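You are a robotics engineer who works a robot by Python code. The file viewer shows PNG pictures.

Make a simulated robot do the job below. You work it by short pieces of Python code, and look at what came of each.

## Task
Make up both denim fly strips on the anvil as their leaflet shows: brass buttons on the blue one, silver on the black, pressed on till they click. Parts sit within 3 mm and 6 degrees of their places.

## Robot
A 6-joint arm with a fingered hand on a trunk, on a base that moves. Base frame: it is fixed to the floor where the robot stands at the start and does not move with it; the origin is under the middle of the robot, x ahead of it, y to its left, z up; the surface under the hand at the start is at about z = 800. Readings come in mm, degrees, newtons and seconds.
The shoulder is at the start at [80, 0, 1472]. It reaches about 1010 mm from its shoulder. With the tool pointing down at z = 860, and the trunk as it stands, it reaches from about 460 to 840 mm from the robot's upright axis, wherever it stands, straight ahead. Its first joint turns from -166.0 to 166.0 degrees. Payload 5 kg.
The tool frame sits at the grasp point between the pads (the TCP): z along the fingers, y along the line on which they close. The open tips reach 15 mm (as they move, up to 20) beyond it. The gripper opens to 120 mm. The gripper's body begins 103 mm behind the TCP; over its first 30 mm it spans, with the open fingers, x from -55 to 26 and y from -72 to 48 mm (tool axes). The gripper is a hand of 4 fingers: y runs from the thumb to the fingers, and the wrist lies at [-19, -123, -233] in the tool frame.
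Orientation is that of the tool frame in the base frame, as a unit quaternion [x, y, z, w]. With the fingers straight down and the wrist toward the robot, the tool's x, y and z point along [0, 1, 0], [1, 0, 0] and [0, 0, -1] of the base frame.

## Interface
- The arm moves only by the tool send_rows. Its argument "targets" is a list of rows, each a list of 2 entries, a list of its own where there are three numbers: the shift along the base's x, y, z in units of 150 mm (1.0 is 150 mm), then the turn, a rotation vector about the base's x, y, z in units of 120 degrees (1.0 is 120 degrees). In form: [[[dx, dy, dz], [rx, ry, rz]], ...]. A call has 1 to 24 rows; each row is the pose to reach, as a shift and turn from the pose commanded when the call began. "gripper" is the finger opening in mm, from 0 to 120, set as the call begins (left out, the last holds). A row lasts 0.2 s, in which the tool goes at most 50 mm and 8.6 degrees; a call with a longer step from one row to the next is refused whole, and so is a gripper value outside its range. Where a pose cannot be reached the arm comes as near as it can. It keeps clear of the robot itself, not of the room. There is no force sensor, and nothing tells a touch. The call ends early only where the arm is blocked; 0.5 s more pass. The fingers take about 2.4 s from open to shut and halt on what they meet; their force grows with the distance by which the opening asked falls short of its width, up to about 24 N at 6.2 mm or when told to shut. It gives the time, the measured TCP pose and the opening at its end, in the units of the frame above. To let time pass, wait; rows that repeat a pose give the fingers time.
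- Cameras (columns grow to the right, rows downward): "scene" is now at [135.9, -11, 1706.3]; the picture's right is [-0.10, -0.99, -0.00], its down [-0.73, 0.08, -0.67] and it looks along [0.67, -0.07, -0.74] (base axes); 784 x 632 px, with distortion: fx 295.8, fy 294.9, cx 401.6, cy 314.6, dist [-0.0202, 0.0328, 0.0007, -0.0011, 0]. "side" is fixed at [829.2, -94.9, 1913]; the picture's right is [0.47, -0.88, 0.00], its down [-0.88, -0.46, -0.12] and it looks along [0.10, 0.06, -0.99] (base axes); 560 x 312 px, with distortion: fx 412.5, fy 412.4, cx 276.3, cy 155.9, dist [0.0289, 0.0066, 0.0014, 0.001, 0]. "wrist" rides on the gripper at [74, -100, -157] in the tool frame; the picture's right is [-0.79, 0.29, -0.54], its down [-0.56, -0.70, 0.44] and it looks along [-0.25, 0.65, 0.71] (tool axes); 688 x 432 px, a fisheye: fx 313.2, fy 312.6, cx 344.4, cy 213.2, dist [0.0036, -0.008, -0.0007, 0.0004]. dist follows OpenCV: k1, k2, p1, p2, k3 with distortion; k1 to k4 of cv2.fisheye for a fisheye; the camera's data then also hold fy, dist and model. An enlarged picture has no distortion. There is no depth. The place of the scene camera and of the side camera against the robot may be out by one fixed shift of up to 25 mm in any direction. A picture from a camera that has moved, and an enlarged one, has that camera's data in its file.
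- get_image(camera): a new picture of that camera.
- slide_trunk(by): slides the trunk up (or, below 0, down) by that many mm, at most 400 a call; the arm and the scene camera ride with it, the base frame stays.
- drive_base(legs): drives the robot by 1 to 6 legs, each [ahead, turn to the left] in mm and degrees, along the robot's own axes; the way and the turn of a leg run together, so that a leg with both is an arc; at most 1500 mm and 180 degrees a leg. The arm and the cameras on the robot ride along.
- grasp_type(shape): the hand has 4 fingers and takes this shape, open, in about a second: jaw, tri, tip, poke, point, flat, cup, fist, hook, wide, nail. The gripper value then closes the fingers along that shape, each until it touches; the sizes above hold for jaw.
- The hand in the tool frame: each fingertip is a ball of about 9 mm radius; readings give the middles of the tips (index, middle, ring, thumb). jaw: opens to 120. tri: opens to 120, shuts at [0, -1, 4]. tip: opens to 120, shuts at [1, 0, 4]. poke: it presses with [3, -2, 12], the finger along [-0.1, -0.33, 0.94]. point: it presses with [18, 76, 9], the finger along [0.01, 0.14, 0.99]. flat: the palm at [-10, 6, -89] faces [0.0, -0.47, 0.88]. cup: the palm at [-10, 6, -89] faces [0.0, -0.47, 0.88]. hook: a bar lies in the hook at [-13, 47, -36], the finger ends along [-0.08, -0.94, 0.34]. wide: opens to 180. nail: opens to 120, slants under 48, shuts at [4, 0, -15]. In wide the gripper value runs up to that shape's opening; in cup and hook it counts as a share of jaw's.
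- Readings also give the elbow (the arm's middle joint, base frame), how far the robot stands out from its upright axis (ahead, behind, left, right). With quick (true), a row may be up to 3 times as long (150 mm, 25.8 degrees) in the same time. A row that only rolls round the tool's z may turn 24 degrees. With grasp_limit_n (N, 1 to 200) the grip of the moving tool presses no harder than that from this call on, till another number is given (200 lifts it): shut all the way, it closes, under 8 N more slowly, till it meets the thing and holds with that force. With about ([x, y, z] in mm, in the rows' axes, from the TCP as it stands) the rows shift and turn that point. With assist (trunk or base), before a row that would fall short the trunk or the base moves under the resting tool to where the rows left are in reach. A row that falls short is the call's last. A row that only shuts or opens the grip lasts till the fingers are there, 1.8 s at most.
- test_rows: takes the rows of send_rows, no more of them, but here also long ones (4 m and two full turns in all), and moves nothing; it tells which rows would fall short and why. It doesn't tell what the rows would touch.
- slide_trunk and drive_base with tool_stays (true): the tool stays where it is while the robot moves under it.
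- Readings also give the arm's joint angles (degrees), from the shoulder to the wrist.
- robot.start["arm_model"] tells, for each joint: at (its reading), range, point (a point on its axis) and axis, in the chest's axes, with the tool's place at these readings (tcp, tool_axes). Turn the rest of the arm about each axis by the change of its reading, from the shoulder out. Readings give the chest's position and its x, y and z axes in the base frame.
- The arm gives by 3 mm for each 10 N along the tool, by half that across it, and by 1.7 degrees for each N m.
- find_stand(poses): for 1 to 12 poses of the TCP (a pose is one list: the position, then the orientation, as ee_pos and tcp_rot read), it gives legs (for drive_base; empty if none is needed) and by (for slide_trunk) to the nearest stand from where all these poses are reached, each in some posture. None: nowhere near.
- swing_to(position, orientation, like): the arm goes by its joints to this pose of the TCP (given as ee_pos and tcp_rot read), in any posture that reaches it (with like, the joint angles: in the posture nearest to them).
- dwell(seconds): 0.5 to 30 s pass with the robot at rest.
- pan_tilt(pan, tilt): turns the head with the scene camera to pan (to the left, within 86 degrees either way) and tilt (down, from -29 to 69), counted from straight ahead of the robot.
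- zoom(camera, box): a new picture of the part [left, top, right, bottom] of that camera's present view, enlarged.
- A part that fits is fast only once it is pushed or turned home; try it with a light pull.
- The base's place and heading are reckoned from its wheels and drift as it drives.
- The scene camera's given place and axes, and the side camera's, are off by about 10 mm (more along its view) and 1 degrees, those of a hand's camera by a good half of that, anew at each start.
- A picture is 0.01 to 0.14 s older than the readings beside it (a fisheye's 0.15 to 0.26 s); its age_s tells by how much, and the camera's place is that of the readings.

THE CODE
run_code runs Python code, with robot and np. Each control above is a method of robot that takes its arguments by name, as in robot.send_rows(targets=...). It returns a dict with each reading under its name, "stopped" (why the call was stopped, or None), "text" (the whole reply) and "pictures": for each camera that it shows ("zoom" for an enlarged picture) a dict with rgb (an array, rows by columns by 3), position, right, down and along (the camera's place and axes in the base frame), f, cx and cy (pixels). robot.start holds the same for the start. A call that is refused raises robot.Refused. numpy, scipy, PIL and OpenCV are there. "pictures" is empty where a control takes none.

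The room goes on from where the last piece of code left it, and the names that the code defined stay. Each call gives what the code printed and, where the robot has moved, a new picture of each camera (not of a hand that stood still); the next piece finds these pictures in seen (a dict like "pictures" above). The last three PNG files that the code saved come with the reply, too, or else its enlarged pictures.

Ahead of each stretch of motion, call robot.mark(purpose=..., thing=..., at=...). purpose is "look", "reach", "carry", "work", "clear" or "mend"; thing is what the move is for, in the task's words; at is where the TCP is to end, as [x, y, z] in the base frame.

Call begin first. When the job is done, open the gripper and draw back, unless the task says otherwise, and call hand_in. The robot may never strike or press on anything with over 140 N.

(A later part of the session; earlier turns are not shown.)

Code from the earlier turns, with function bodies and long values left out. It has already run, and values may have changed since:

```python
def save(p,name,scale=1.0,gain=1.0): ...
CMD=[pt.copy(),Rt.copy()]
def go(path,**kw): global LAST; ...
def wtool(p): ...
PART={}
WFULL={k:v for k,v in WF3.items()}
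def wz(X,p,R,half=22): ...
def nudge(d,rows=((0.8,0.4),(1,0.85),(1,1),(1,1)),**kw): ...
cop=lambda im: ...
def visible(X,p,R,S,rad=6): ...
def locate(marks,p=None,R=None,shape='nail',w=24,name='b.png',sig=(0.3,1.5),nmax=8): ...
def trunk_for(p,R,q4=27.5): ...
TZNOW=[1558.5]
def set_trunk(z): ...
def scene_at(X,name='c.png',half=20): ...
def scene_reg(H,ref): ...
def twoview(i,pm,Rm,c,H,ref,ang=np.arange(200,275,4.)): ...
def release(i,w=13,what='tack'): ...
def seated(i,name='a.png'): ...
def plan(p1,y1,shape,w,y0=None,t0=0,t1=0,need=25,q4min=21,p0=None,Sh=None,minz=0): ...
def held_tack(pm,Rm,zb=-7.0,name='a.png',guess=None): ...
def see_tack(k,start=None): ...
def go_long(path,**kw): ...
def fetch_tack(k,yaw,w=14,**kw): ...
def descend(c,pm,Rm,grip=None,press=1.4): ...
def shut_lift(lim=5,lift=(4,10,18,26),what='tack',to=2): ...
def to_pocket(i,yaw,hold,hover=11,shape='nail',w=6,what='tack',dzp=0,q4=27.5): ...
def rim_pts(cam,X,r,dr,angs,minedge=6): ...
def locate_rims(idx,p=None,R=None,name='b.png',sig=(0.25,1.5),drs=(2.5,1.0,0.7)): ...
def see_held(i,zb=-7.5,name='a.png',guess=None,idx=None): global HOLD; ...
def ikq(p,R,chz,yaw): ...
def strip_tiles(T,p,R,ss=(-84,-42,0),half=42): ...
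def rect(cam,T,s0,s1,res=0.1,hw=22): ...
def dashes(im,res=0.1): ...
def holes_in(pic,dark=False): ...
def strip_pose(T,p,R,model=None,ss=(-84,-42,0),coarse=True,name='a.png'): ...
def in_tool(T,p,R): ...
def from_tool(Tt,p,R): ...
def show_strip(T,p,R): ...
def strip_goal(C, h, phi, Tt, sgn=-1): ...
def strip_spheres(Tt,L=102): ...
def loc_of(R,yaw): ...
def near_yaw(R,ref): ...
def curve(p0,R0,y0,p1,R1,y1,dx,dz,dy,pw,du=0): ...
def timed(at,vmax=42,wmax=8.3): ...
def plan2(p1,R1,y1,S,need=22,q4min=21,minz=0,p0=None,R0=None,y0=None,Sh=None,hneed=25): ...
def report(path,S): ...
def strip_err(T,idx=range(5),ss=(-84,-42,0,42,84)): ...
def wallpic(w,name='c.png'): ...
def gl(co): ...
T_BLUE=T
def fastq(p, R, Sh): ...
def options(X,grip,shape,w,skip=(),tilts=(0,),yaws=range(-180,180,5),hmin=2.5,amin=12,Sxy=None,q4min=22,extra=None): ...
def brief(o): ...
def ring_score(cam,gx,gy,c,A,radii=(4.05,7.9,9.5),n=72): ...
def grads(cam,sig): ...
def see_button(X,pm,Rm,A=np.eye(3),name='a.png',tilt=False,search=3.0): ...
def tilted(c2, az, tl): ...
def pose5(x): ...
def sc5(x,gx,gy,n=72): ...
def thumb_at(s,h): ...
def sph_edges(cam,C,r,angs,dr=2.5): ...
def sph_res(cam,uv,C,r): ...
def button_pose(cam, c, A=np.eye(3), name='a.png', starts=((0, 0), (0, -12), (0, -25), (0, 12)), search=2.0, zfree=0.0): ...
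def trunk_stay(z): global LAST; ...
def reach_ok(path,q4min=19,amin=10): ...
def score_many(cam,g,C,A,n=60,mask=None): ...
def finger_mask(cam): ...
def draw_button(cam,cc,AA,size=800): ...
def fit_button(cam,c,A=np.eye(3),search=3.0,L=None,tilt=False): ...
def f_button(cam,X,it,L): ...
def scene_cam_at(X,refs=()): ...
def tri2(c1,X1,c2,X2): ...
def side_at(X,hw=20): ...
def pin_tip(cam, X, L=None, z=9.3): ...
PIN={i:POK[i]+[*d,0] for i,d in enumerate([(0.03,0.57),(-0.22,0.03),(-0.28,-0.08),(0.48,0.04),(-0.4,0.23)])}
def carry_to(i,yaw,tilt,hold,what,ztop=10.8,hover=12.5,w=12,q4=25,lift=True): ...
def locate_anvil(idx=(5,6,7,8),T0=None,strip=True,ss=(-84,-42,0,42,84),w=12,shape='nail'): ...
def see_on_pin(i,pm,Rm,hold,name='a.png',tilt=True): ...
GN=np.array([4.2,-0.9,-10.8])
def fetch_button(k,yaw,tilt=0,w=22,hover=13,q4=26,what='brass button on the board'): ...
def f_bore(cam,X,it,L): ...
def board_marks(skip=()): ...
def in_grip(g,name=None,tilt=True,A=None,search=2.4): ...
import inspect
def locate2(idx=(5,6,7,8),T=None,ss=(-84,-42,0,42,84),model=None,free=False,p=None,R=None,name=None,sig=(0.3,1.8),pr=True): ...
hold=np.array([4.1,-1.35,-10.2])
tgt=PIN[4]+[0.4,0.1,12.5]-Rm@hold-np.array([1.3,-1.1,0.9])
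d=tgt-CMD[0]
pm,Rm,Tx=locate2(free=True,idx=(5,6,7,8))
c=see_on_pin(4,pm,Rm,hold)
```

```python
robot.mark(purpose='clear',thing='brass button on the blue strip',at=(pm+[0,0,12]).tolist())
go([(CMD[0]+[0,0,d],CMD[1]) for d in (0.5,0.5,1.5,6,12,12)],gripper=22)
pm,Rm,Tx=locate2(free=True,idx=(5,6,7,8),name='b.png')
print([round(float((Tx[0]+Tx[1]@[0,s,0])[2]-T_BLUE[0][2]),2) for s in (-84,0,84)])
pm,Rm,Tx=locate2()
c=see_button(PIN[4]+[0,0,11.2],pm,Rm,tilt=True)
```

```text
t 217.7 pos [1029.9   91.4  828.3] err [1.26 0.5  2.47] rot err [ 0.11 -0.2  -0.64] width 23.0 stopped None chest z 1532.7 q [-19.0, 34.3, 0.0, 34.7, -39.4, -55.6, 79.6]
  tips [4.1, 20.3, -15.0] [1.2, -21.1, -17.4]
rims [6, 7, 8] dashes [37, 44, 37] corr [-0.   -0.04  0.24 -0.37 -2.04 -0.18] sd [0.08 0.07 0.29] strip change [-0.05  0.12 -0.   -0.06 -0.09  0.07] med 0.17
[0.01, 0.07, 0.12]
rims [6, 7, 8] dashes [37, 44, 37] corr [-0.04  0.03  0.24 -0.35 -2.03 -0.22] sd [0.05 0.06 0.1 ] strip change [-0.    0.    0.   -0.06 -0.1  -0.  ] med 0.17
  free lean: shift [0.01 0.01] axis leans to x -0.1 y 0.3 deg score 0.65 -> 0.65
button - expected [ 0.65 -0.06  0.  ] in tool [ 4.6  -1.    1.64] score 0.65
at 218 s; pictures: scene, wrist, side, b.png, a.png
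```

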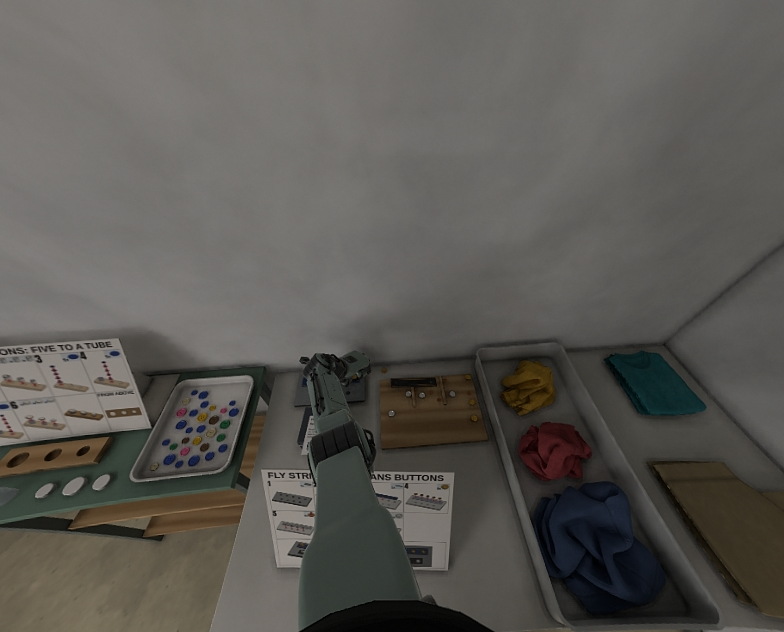

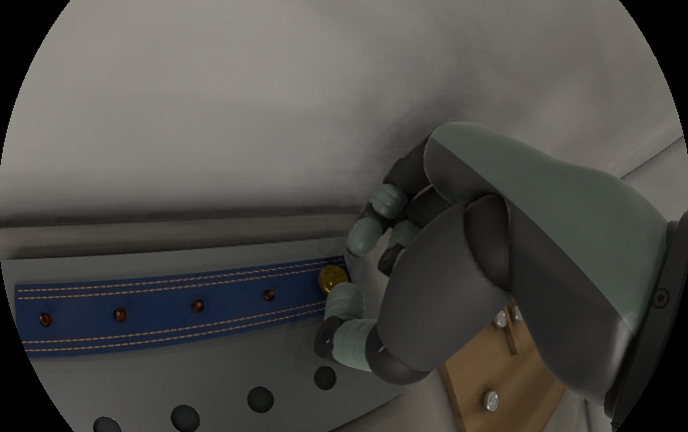

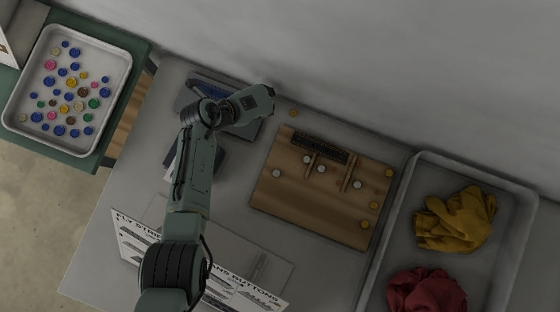

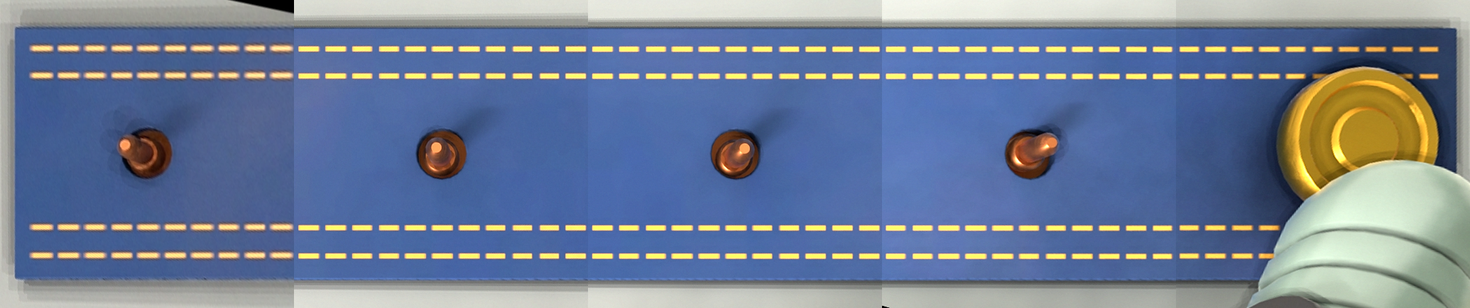

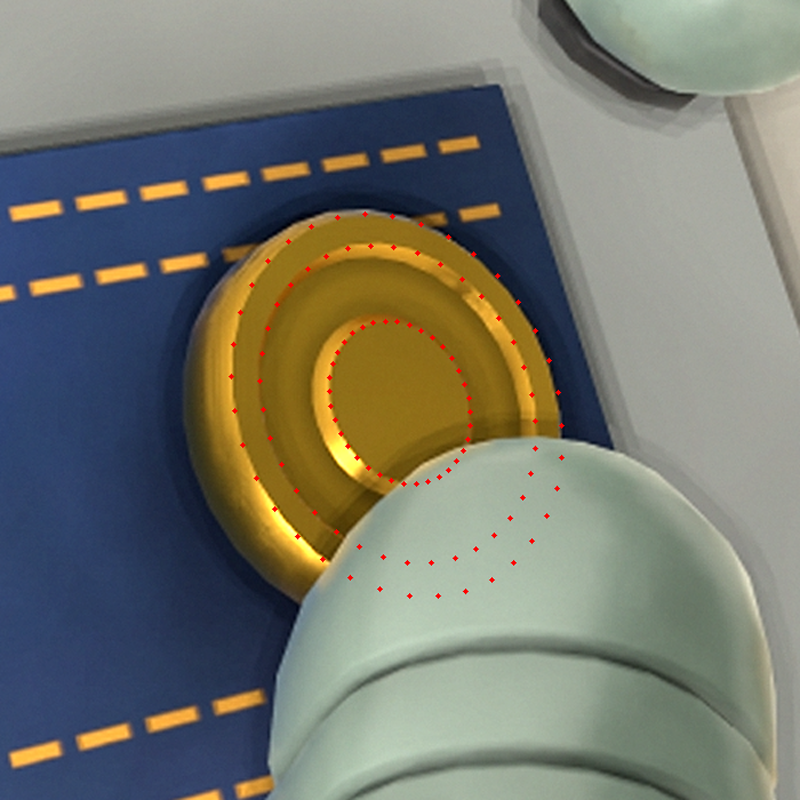

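```python
SEAT={4:c.copy()}
import time
t0=time.time()
for i in (0,1,2,3):
    print('P',i,brief(options(PIN[i]+[0,0,11],GN,'nail',21,(),tilts=(0,-8,-15,-25),yaws=range(-90,120,5))))
for k in ('B4','B3','B2'):
    print(k,brief(options(PART[k]+[0,0,9],GN,'nail',22,(k,),tilts=(0,-8,-15,-25,8),yaws=range(-180,180,5))))
print(time.time()-t0)
```

```text
P 0 
   tilt 0: -45(wall15 a13 z1388) -35(wall8 a12 z1420) -30(wall5 a17 z1436) -25(wall3 a24 z1452) 
   tilt -8: 35(wall3 a56 z1516) 40(wall6 a41 z1508) 45(wall5 a46 z1508) 50(wall4 a54 z1508) 55(wall4 a47 z1500) 60(wall4 a43 z1492) 65(wall5 a42 z1484) 70(wall5 a44 z1476) 75(wall6 a49 z1468) 80(wall8 a41 z1452) 85(wall9 a53 z1444) 90(wall11 a52 z1428) 95(wall13 a55 z1412) 100(wall15 a49 z1388) 
   tilt -15: 35(wall5 a36 z1508) 40(wall8 a48 z1516) 45(wall8 a46 z1516) 50(wall8 a48 z1516) 55(wall8 a52 z1516) 60(wall9 a42 z1508) 65(wall9 a52 z1508) 70(wall11 a47 z1500) 75(wall12 a45 z1492) 80(wall14 a45 z1484) 85(wall16 a50 z1476) 90(wall18 a40 z1460) 95(wall21 a51 z1452) 100(wall23 a49 z1436) 105(wall26 a52 z1420) 110(wall21 a58 z1404) 115(wall10 a53 z1380) 
   tilt -25: 30(wall5 a27 z1492) 35(wall8 a26 z1500) 40(wall11 a29 z1508) 45(wall14 a34 z1516) 50(wall14 a27 z1516) 55(wall15 a39 z1524) 60(wall16 a38 z1524) 65(wall17 a39 z1524) 70(wall19 a45 z1524) 75(wall20 a36 z1516) 80(wall22 a47 z1516) 85(wall24 a43 z1508) 90(wall27 a43 z1500) 95(wall30 a46 z1492) 100(wall32 a53 z1484) 105(wall34 a43 z1468) 110(wall35 a40 z1452) 115(wall35 a41 z1436)
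P 1 
   tilt 0: -50(wall20 a23 z1412) -45(wall16 a23 z1428) -40(wall12 a26 z1444) -35(wall9 a32 z1460) -30(wall6 a40 z1476) -25(wall3 a34 z1484) 
   tilt -8: -35(wall6 a19 z1412) -30(wall3 a20 z1428) 35(wall3 a52 z1532) 40(wall6 a56 z1532) 45(wall5 a64 z1532) 50(wall5 a55 z1524) 55(wall4 a50 z1516) 60(wall4 a65 z1516) 65(wall5 a65 z1508) 70(wall6 a48 z1492) 75(wall7 a53 z1484) 80(wall8 a62 z1476) 85(wall9 a55 z1460) 90(wall11 a53 z1444) 95(wall13 a55 z1428) 100(wall16 a60 z1412) 105(wall5 a53 z1388) 
   tilt -15: 30(wall3 a50 z1532) 35(wall5 a45 z1532) 40(wall8 a43 z1532) 45(wall9 a44 z1532) 50(wall8 a46 z1532) 55(wall9 a52 z1532) 60(wall9 a61 z1532) 65(wall10 a54 z1524) 70(wall11 a50 z1516) 75(wall12 a49 z1508) 80(wall14 a50 z1500) 85(wall16 a55 z1492) 90(wall18 a64 z1484) 95(wall21 a55 z1468) 100(wall24 a52 z1452) 105(wall26 a54 z1436) 110(wall21 a58 z1420) 115(wall10 a53 z1396) 
   tilt -25: 30(wall5 a29 z1516) 35(wall8 a31 z1524) 40(wall12 a36 z1532) 45(wall14 a44 z1540) 50(wall15 a38 z1540) 55(wall15 a36 z1540) 60(wall16 a37 z1540) 65(wall17 a40 z1540) 70(wall19 a47 z1540) 75(wall21 a57 z1540) 80(wall23 a52 z1532) 85(wall25 a49 z1524) 90(wall27 a50 z1516) 95(wall30 a54 z1508) 100(wall33 a42 z1492) 105(wall35 a52 z1484) 110(wall35 a48 z1468) 115(wall36 a48 z1452)
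P 2 
   tilt 0: -65(wall7 a18 z1388) -60(wall17 a28 z1412) -55(wall24 a26 z1428) -50(wall20 a27 z1444) -45(wall16 a31 z1460) -40(wall12 a38 z1476) -35(wall9 a48 z1492) -30(wall6 a41 z1500) -25(wall3 a38 z1508) 
   tilt -8: -50(wall16 a29 z1396) -45(wall12 a24 z1412) -40(wall9 a22 z1428) -35(wall6 a24 z1444) -30(wall3 a30 z1460) 35(wall4 a57 z1548) 40(wall6 a63 z1548) 45(wall5 a54 z1540) 50(wall5 a65 z1540) 55(wall4 a60 z1532) 60(wall5 a58 z1524) 65(wall5 a58 z1516) 70(wall6 a61 z1508) 75(wall7 a68 z1500) 80(wall8 a57 z1484) 85(wall10 a51 z1468) 90(wall11 a66 z1460) 95(wall13 a66 z1444) 100(wall16 a56 z1420) 105(wall5 a63 z1404) 
   tilt -15: -40(wall6 a19 z1380) -35(wall3 a26 z1404) 30(wall3 a50 z1548) 35(wall6 a48 z1548) 40(wall9 a47 z1548) 45(wall9 a49 z1548) 50(wall9 a53 z1548) 55(wall9 a60 z1548) 60(wall9 a53 z1540) 65(wall10 a66 z1540) 70(wall11 a63 z1532) 75(wall12 a63 z1524) 80(wall14 a65 z1516) 85(wall16 a51 z1500) 90(wall18 a59 z1492) 95(wall21 a52 z1476) 100(wall24 a49 z1460) 105(wall27 a67 z1452) 110(wall21 a55 z1428) 115(wall10 a62 z1412) 
   tilt -25: 30(wall5 a39 z1540) 35(wall8 a44 z1548) 40(wall12 a35 z1548) 45(wall14 a50 z1558) 50(wall15 a47 z1558) 55(wall15 a46 z1558) 60(wall16 a49 z1558) 65(wall17 a54 z1558) 70(wall19 a41 z1548) 75(wall21 a51 z1548) 80(wall23 a47 z1540) 85(wall25 a47 z1532) 90(wall27 a48 z1524) 95(wall30 a52 z1516) 100(wall33 a61 z1508) 105(wall35 a51 z1492) 110(wall35 a47 z1476) 115(wall36 a48 z1460)
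P 3 
   tilt 0: -65(wall6 a25 z1420) -60(wall17 a41 z1444) -55(wall23 a43 z1460) -50(wall19 a48 z1476) -45(wall15 a37 z1484) -40(wall11 a46 z1500) -35(wall8 a41 z1508) -30(wall5 a54 z1524) 
   tilt -8: -55(wall10 a25 z1404) -50(wall15 a37 z1428) -45(wall11 a36 z1444) -40(wall8 a39 z1460) -35(wall5 a45 z1476) 35(wall3 a61 z1558) 40(wall5 a68 z1558) 45(wall4 a55 z1548) 50(wall4 a66 z1548) 55(wall4 a63 z1540) 60(wall4 a62 z1532) 65(wall4 a63 z1524) 70(wall5 a67 z1516) 75(wall6 a54 z1500) 80(wall7 a63 z1492) 85(wall9 a57 z1476) 90(wall11 a55 z1460) 95(wall13 a57 z1444) 100(wall15 a61 z1428) 105(wall5 a67 z1412) 
   tilt -15: -45(wall7 a29 z1396) -40(wall5 a23 z1412) 35(wall5 a48 z1558) 40(wall8 a49 z1558) 45(wall8 a52 z1558) 50(wall8 a57 z1558) 55(wall8 a66 z1558) 60(wall8 a55 z1548) 65(wall9 a69 z1548) 70(wall10 a67 z1540) 75(wall12 a68 z1532) 80(wall13 a72 z1524) 85(wall15 a58 z1508) 90(wall18 a67 z1500) 95(wall20 a59 z1484) 100(wall23 a56 z1468) 105(wall26 a57 z1452) 110(wall20 a61 z1436) 115(wall9 a68 z1420) 
   tilt -25: 30(wall4 a49 z1558) 35(wall7 a39 z1558) 40(wall11 a34 z1558) 45(wall13 a31 z1558) 50(wall14 a30 z1558) 55(wall14 a31 z1558) 60(wall15 a34 z1558) 65(wall17 a40 z1558) 70(wall18 a48 z1558) 75(wall20 a60 z1558) 80(wall22 a52 z1548) 85(wall24 a53 z1540) 90(wall27 a55 z1532) 95(wall29 a62 z1524) 100(wall32 a50 z1508) 105(wall34 a63 z1500) 110(wall34 a58 z1484) 115(wall35 a59 z1468)
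B4 
   tilt 0: -180(B33 a49 z1436) -175(B34 a49 z1444) -170(B35 a47 z1452) -165(B36 a62 z1468) -160(B38 a57 z1476) -155(B310 a51 z1484) -150(B313 a65 z1500) -145(tub9 a58 z1508) -140(tub5 a52 z1516) 175(B33 a48 z1428) 
   tilt -8: -175(B34 a52 z1428) -170(B35 a55 z1436) -165(B35 a57 z1444) -160(B37 a56 z1452) -155(B39 a55 z1460) -150(tub9 a52 z1468) -145(tub5 a48 z1476) 25(B37 a15 z1558) 30(tub9 a20 z1558) 35(tub7 a25 z1558) 40(tub3 a30 z1558) 175(B34 a56 z1420) 
   tilt -15: -160(B36 a48 z1420) -155(tub6 a49 z1428) -150(tub3 a48 z1436) 35(tub11 a14 z1558) 40(tub7 a19 z1558) 45(tub4 a24 z1558) 
   tilt -25: 45(tub7 a13 z1558) 50(tub4 a19 z1558) 
   tilt 8: -175(B33 a43 z1452) -170(B35 a52 z1468) -165(B36 a44 z1476) -160(B39 a54 z1492) -155(B311 a45 z1500) -150(B315 a55 z1516) -145(tub13 a67 z1532) -140(tub9 a57 z1540) -135(tub4 a49 z1548)
B3 
   tilt 0: -150(T54 a54 z1412) -145(tub3 a54 z1428) 
   tilt -8: -150(tub3 a61 z1380) 
   tilt -15: 35(tub5 a14 z1558) 
   tilt 8: -155(T53 a59 z1428) -150(T55 a58 z1444) -145(tub7 a58 z1460)
B2 
   tilt -25: 15(tub4 a47 z1558) 20(tub5 a50 z1558) 25(tub5 a34 z1548)
2.419186592102051
at 218 s; pictures: none, as the robot has not moved
```

```python
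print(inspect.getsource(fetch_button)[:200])
fetch_button('B4',-150,0)
pm,Rm=locate(board_marks(),shape='nail',w=22,nmax=12)
c=see_button(PART['B4']+[0,0,9],pm,Rm)
```

```text
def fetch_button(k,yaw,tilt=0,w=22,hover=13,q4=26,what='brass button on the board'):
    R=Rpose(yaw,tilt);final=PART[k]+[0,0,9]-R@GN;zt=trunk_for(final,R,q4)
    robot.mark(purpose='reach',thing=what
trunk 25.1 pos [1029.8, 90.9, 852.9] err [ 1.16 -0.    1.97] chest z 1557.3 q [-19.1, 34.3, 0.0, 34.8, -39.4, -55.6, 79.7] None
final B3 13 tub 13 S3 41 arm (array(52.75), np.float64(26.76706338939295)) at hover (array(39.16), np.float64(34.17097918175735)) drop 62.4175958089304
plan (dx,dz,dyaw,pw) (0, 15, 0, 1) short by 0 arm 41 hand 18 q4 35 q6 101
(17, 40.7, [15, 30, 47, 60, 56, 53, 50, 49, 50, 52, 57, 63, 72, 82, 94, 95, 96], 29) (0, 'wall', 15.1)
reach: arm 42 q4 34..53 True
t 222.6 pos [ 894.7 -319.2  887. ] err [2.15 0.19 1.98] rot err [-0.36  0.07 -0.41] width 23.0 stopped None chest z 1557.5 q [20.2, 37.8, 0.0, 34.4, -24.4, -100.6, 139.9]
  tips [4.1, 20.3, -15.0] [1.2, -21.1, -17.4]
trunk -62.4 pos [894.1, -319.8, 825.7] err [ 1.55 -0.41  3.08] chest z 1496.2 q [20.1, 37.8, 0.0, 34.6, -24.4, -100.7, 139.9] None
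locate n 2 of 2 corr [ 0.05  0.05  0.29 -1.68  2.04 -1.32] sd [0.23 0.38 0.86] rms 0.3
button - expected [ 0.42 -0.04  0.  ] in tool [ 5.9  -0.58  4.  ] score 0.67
at 224 s; pictures: scene, wrist, side, b.png, a.png
```

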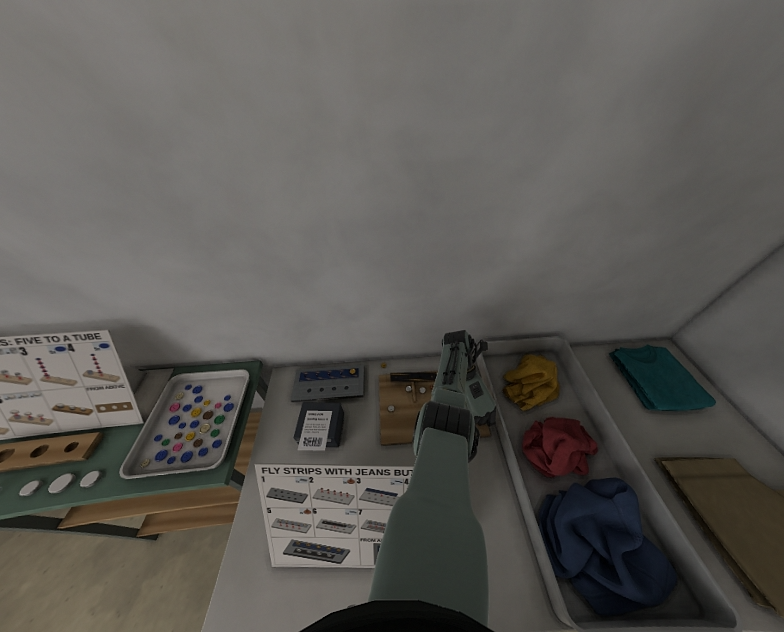

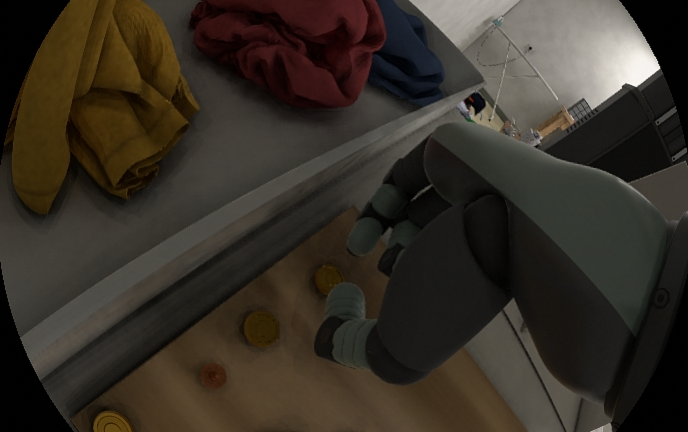

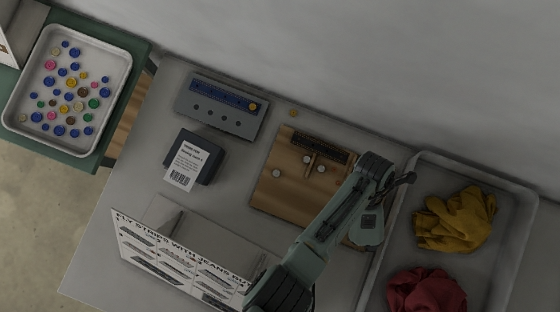

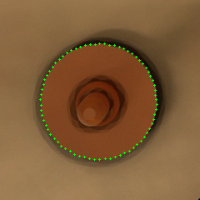

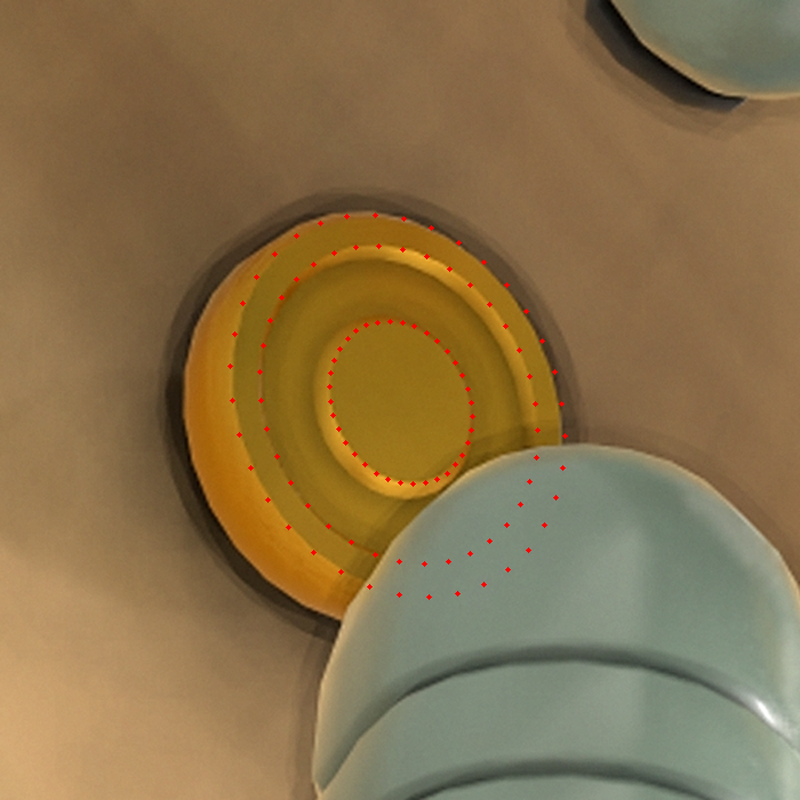

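```python
_vis=visible
def locate_plus(keys,force=(),**kw):
    global visible
    FX=[PART[k] for k in force]
    def v(X,p,R,S,rad=6): return any(np.linalg.norm((X-f)[:2])<1 for f in FX) or _vis(X,p,R,S,rad)
    visible=v
    try: return locate(board_marks(skip=[k for k in PART if k not in keys and k not in force]) if keys is not None else board_marks(),**kw)
    finally: visible=_vis
pm,Rm=locate_plus(None,force=('B4',),shape='nail',w=22,nmax=12)
c=see_button(PART['B4']+[0,0,9],pm,Rm)
print(pm-CMD[0])
```

```text
locate n 3 of 3 corr [ 0.05  0.09  0.12 -1.29  1.99 -0.27] sd [0.17 0.14 0.36] rms 0.34
button - expected [ 0.05 -0.04  0.  ] in tool [5.48 0.03 5.06] score 0.69
[0.25 1.58 2.82]
at 224 s; pictures: b.png, a.png
```

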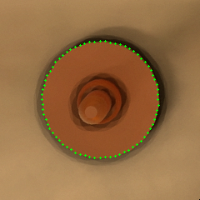

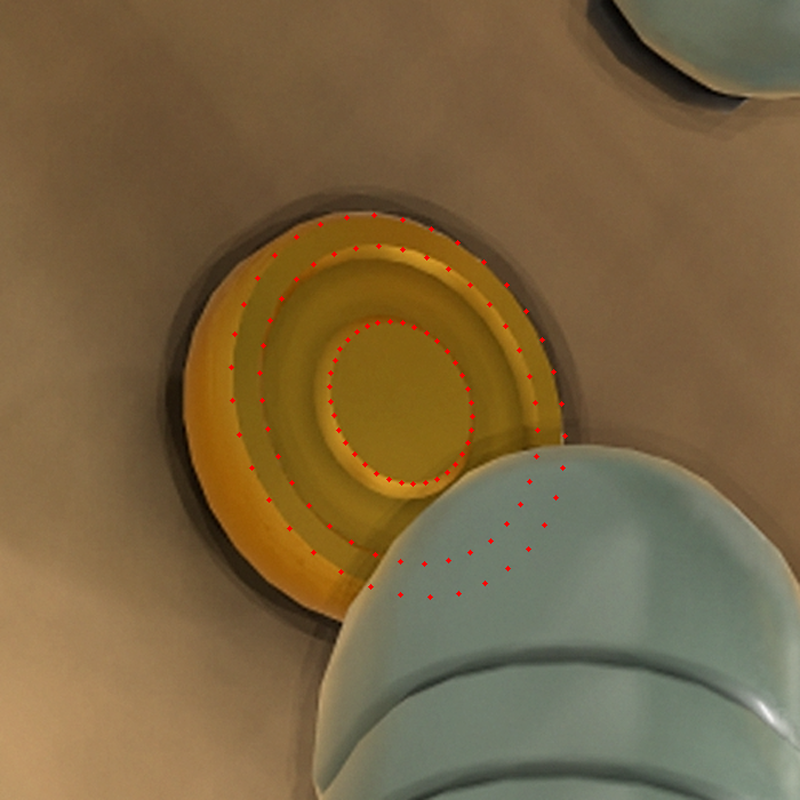

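```python
GN=np.array([4.2,-0.9,-10.9])
def down_on(k,c,pm,Rm,dz=0.5,force=None,w=22):
    d=(c-Rm@GN)-pm+[0,0,dz];path=[(CMD[0]+d*[a,a,b],CMD[1]) for a,b in ((0.8,0.35),(1,0.7),(1,0.92),(1,1),(1,1))]
    assert reach_ok(path);go(path)
down_on('B4',c,pm,Rm)
pm,Rm=locate_plus(None,force=('B4',),shape='nail',w=22,nmax=12)
c=see_button(PART['B4']+[0,0,9],pm,Rm)
print(pm-CMD[0])
```

```text
reach: arm 43 q4 25..32 True
t 225.1 pos [ 892.1 -320.9  809.7] err [-0.22  0.18  2.53] rot err [-0.45  0.13 -0.41] width 23.0 stopped None chest z 1496.1 q [20.3, 40.8, 0.0, 25.7, -24.2, -95.4, 142.1]
  tips [4.1, 20.3, -15.0] [1.2, -21.1, -17.4]
locate n 3 of 3 corr [ 0.01  0.13  0.12  0.58  1.02 -0.27] sd [0.2  0.14 0.33] rms 0.24
button - expected [ 0.05 -0.01  0.  ] in tool [  3.79  -1.01 -10.96] score 0.74
[0.36 1.2  2.26]
at 225 s; pictures: scene, wrist, side, b.png, a.png
```

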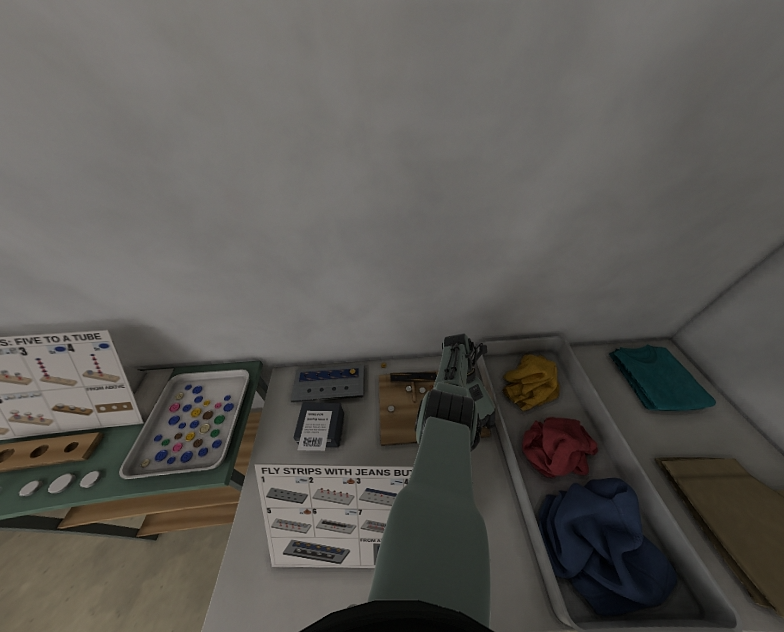

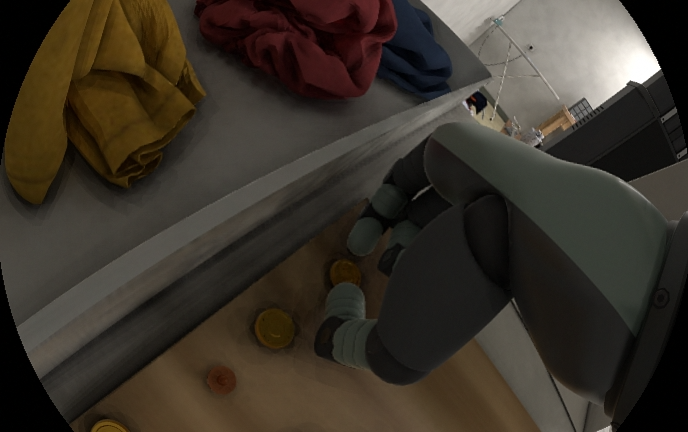

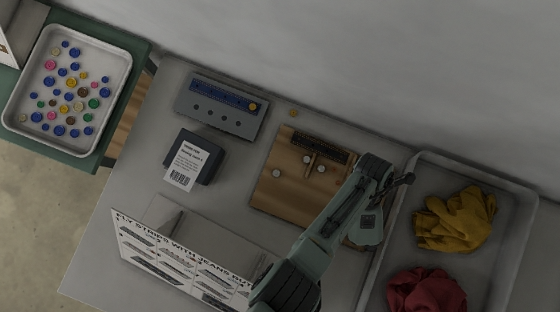

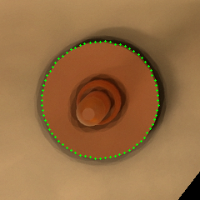

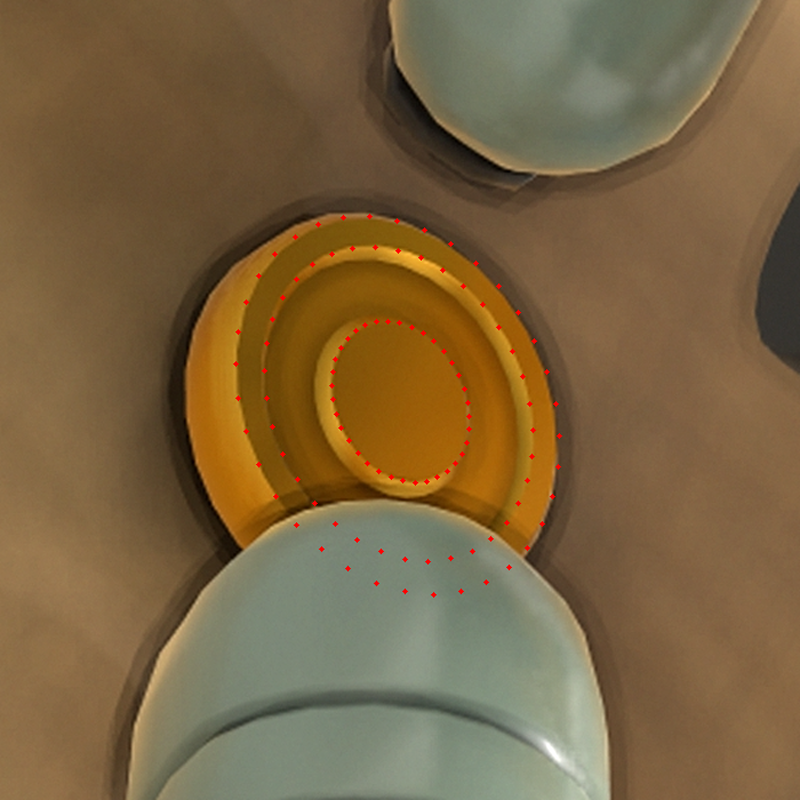

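```python
def grip_lift(k,c,pm,Rm,at,what,lim=4,lift=(2,6,12,16,16)):
    g0=(c-pm)@Rm
    go([(CMD[0],CMD[1])]*2,gripper=0,grasp_limit_n=lim)
    g1,La=in_grip(g0)
    robot.mark(purpose='carry',thing=what,at=list(map(float,at)))
    go([(CMD[0]+[0,0,d],CMD[1]) for d in lift])
    g2,Lb=in_grip(g1);save(np.hstack([La,Lb]),'a.png',1)
    o=wtool(WFULL)['position'];d=g2-o;t=(g1[1]-o[1])/d[1];h=o+d*t;print('hold',h,'g1',g1,'g2',g2)
    return h
hold=grip_lift('B4',c,pm,Rm,PIN[3],'brass button onto its tack')
```

```text
t 226.6 pos [ 892.3 -321.   810.1] err [-0.02  0.08  2.93] rot err [-0.45  0.13 -0.41] width 13.4 stopped None chest z 1496.2 q [20.3, 40.8, 0.0, 25.8, -24.2, -95.4, 142.1]
  tips [5.4, 13.6, -15.2] [2.5, -17.3, -17.6]
  free lean: shift [-0.    0.02] axis leans to x 0.3 y 1.0 deg score 0.58 -> 0.58
  t 226.6 in grip [  4.66  -1.55 -10.96] score 0.58
t 227.8 pos [ 893.3 -320.9  826.9] err [0.98 0.18 3.73] rot err [-0.36  0.07 -0.41] width 12.9 stopped None chest z 1496.2 q [20.3, 37.6, 0.0, 35.0, -24.5, -100.8, 139.6]
  tips [5.4, 13.6, -15.2] [2.8, -17.8, -15.3]
  free lean: shift [0.01 0.02] axis leans to x -0.3 y 0.3 deg score 0.52 -> 0.53
  t 227.8 in grip [  4.79  -1.63 -10.96] score 0.52
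hold [  4.72  -1.55 -10.83] g1 [  4.66  -1.55 -10.96] g2 [  4.79  -1.63 -10.96]
at 228 s; pictures: scene, wrist, side, a.png
```

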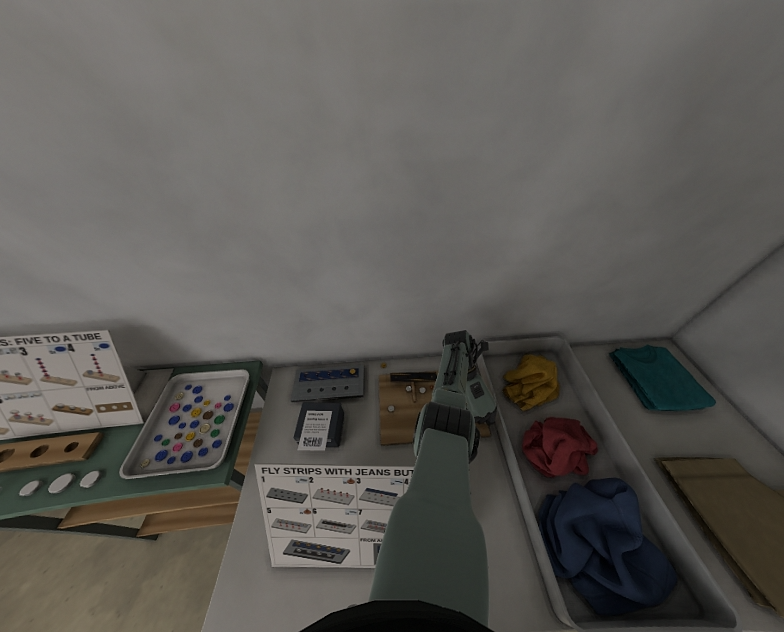

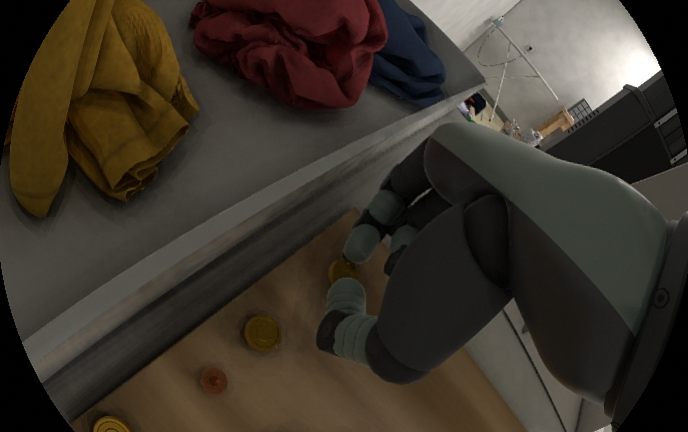

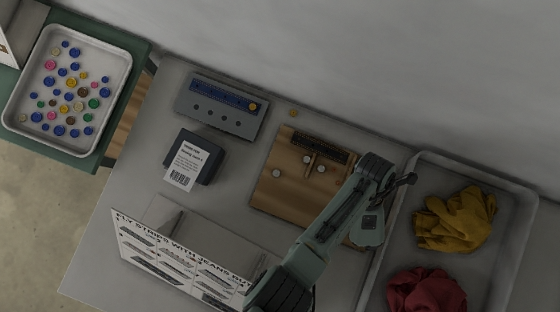

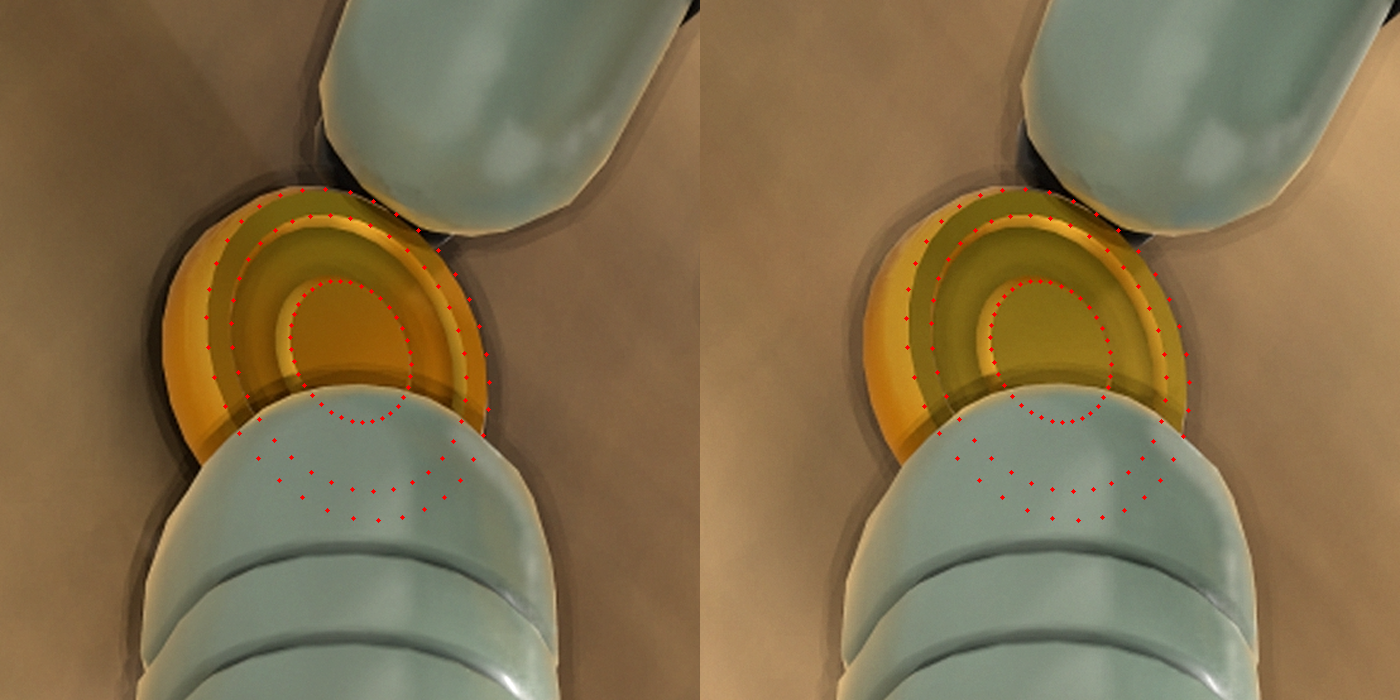

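```python
PART.pop('B4')
carry_to(3,-35,0,hold,'brass button onto its tack',ztop=11.2,hover=10.5)
pm,Rm,Tx=locate2()
c=see_on_pin(3,pm,Rm,hold)
```

```text
trunk 62.4 pos [893.2, -320.6, 887.5] err [0.88 0.48 1.93] chest z 1557.5 q [20.4, 37.5, 0.0, 35.2, -24.6, -100.9, 139.5] None
final wall 8 box 76 arm (array(49.12), np.float64(25.472254261195705)) at hover (array(39.22), np.float64(32.188656958179756)) drop 45.02299245034192
plan (dx,dz,dyaw,pw) (0, 30, 0, 1) short by 0 arm 46 hand 21 q4 33 q6 104
(16, 45.8, [95, 89, 76, 66, 58, 53, 49, 48, 48, 50, 53, 57, 46, 27, 16, 11], 42)
reach: arm 47 q4 33..58 True
t 232.8 pos [1024.2  132.   872.5] err [0.24 1.54 1.36] rot err [-0.15 -0.21 -0.08] width 13.1 stopped None chest z 1557.5 q [-23.1, 37.1, 0.0, 33.1, -39.8, -60.0, 83.6]
  tips [5.4, 13.6, -15.2] [2.0, -17.7, -16.3]
trunk -45.0 pos [1023.3, 130.4, 828.4] err [-0.66 -0.06  2.26] chest z 1513.3 q [-23.1, 36.7, 0.0, 33.9, -39.6, -60.3, 83.3] None
rims [6, 7] dashes [39, 44, 37] corr [ 0.02  0.05  0.21  0.48 -0.44  0.14] sd [0.07 0.1  0.09] strip change [ 0.   -0.    0.03 -0.11  0.09  0.  ] med 0.11
  free lean: shift [ 0.09 -0.05] axis leans to x -0.6 y -1.6 deg score 0.49 -> 0.58
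button top - pin base [-0.96 -0.55 24.12] in tool [  4.92  -1.38 -10.83] score 0.49 | pose - cmd [-0.18 -0.51  2.4 ]
at 234 s; pictures: scene, wrist, side, a.png
```

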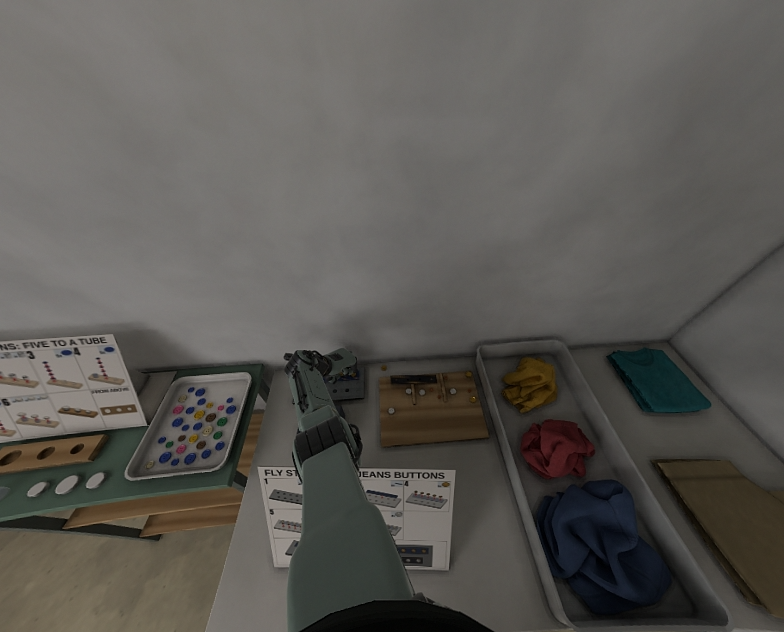

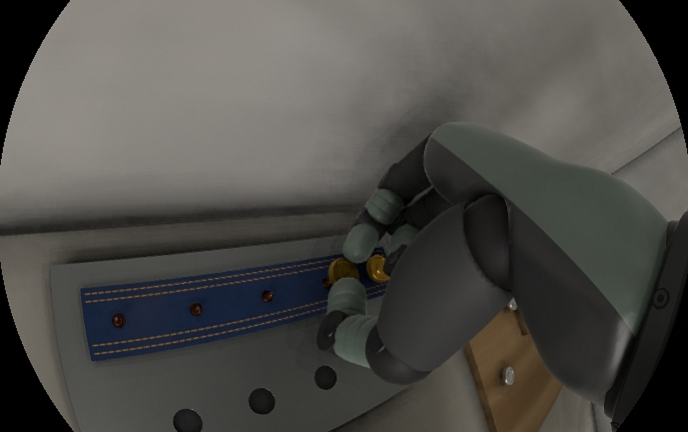

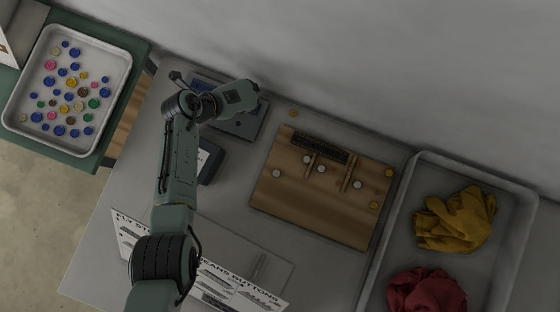

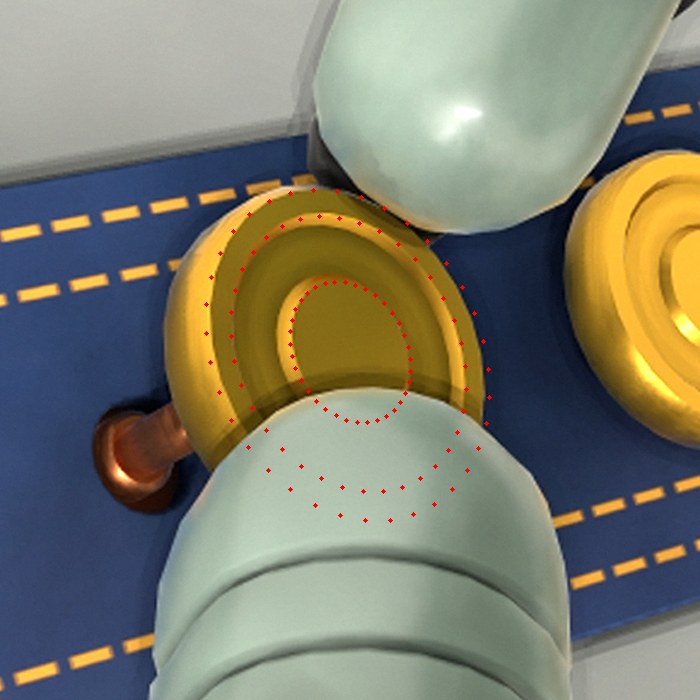

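```python
nudge([0.7,0.7,19.2-24.12+0.3],rows=((0.8,0.4),(1,0.85),(1,1),(1,1)))
pm,Rm,Tx=locate2()
c=see_on_pin(3,pm,Rm,hold)
```

```text
t 234.9 pos [1024.7  131.1  824.1] err [ 0.04 -0.06  2.58] rot err [-0.1  -0.31 -0.23] width 13.2 stopped None chest z 1513.3 q [-23.1, 38.1, 0.0, 30.3, -40.4, -58.6, 85.0]
  tips [5.4, 13.6, -15.2] [3.4, -17.5, -17.0]
rims [6, 7] dashes [39, 44, 37] corr [-0.    0.08  0.19  0.16 -0.71 -1.25] sd [0.06 0.1  0.09] strip change [ 0.    0.    0.03 -0.06  0.1   0.  ] med 0.10
  free lean: shift [0.14 0.03] axis leans to x -0.5 y -2.1 deg score 0.49 -> 0.57
button top - pin base [ 0.11 -0.19 18.43] in tool [  4.86  -1.35 -10.83] score 0.49 | pose - cmd [ 0.2  -0.77  1.33]
at 235 s; pictures: scene, wrist, side, a.png
```

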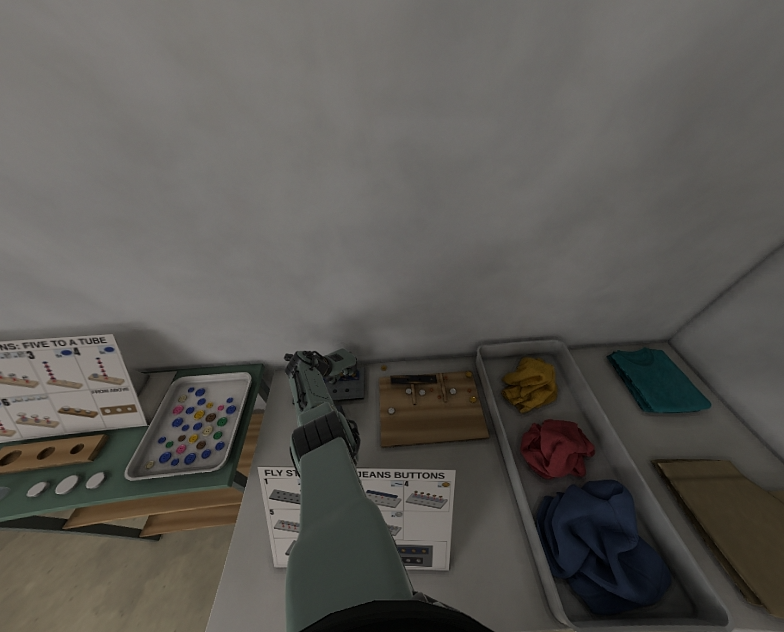

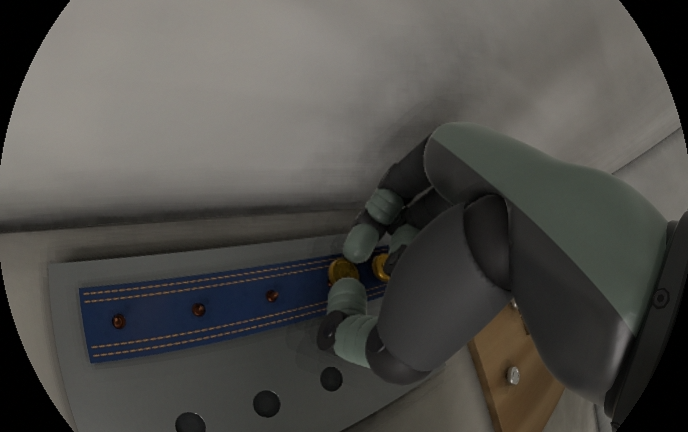

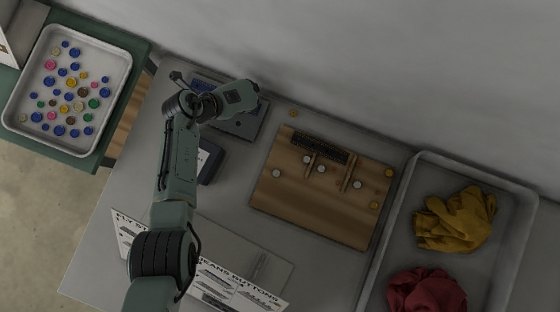

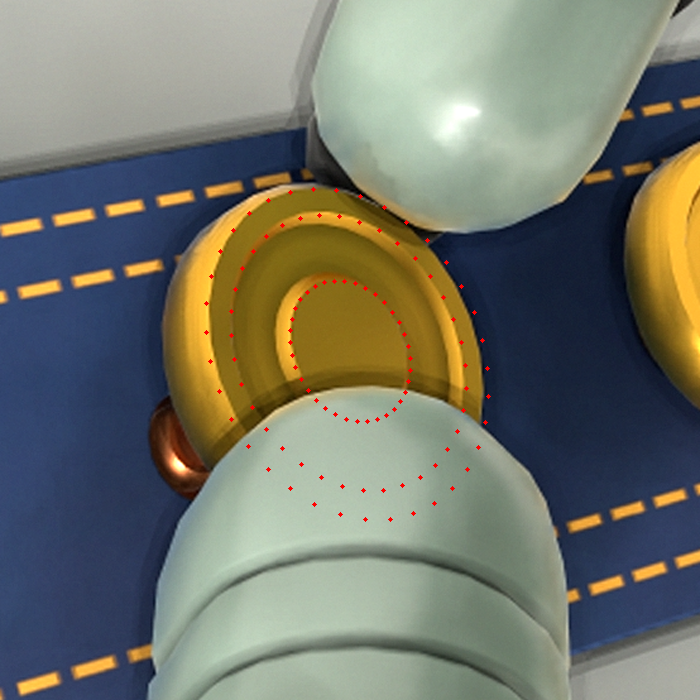

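```python
set_trunk(TZNOW[0]-6.5)
pm,Rm,Tx=locate2()
c=see_on_pin(3,pm,Rm,hold)
```

```text
trunk -6.5 pos [1025.2, 130.5, 817.1] err [ 0.54 -0.66  2.08] chest z 1506.9 q [-23.1, 38.0, 0.0, 30.5, -40.4, -58.7, 84.9] None
rims [6, 7] dashes [39, 44, 37] corr [ 0.12 -0.06 -0.11 -0.88 -0.15 -0.07] sd [0.06 0.09 0.08] strip change [ 0.    0.   -0.17 -0.13  0.36 -0.  ] med 0.10
  free lean: shift [ 0.04 -0.01] axis leans to x -0.8 y -0.8 deg score 0.55 -> 0.59
button top - pin base [-0.36 -0.22 12.61] in tool [  4.91  -1.31 -10.83] score 0.55 | pose - cmd [-0.33 -0.81  2.01]
at 236 s; pictures: scene, wrist, side, a.png
```

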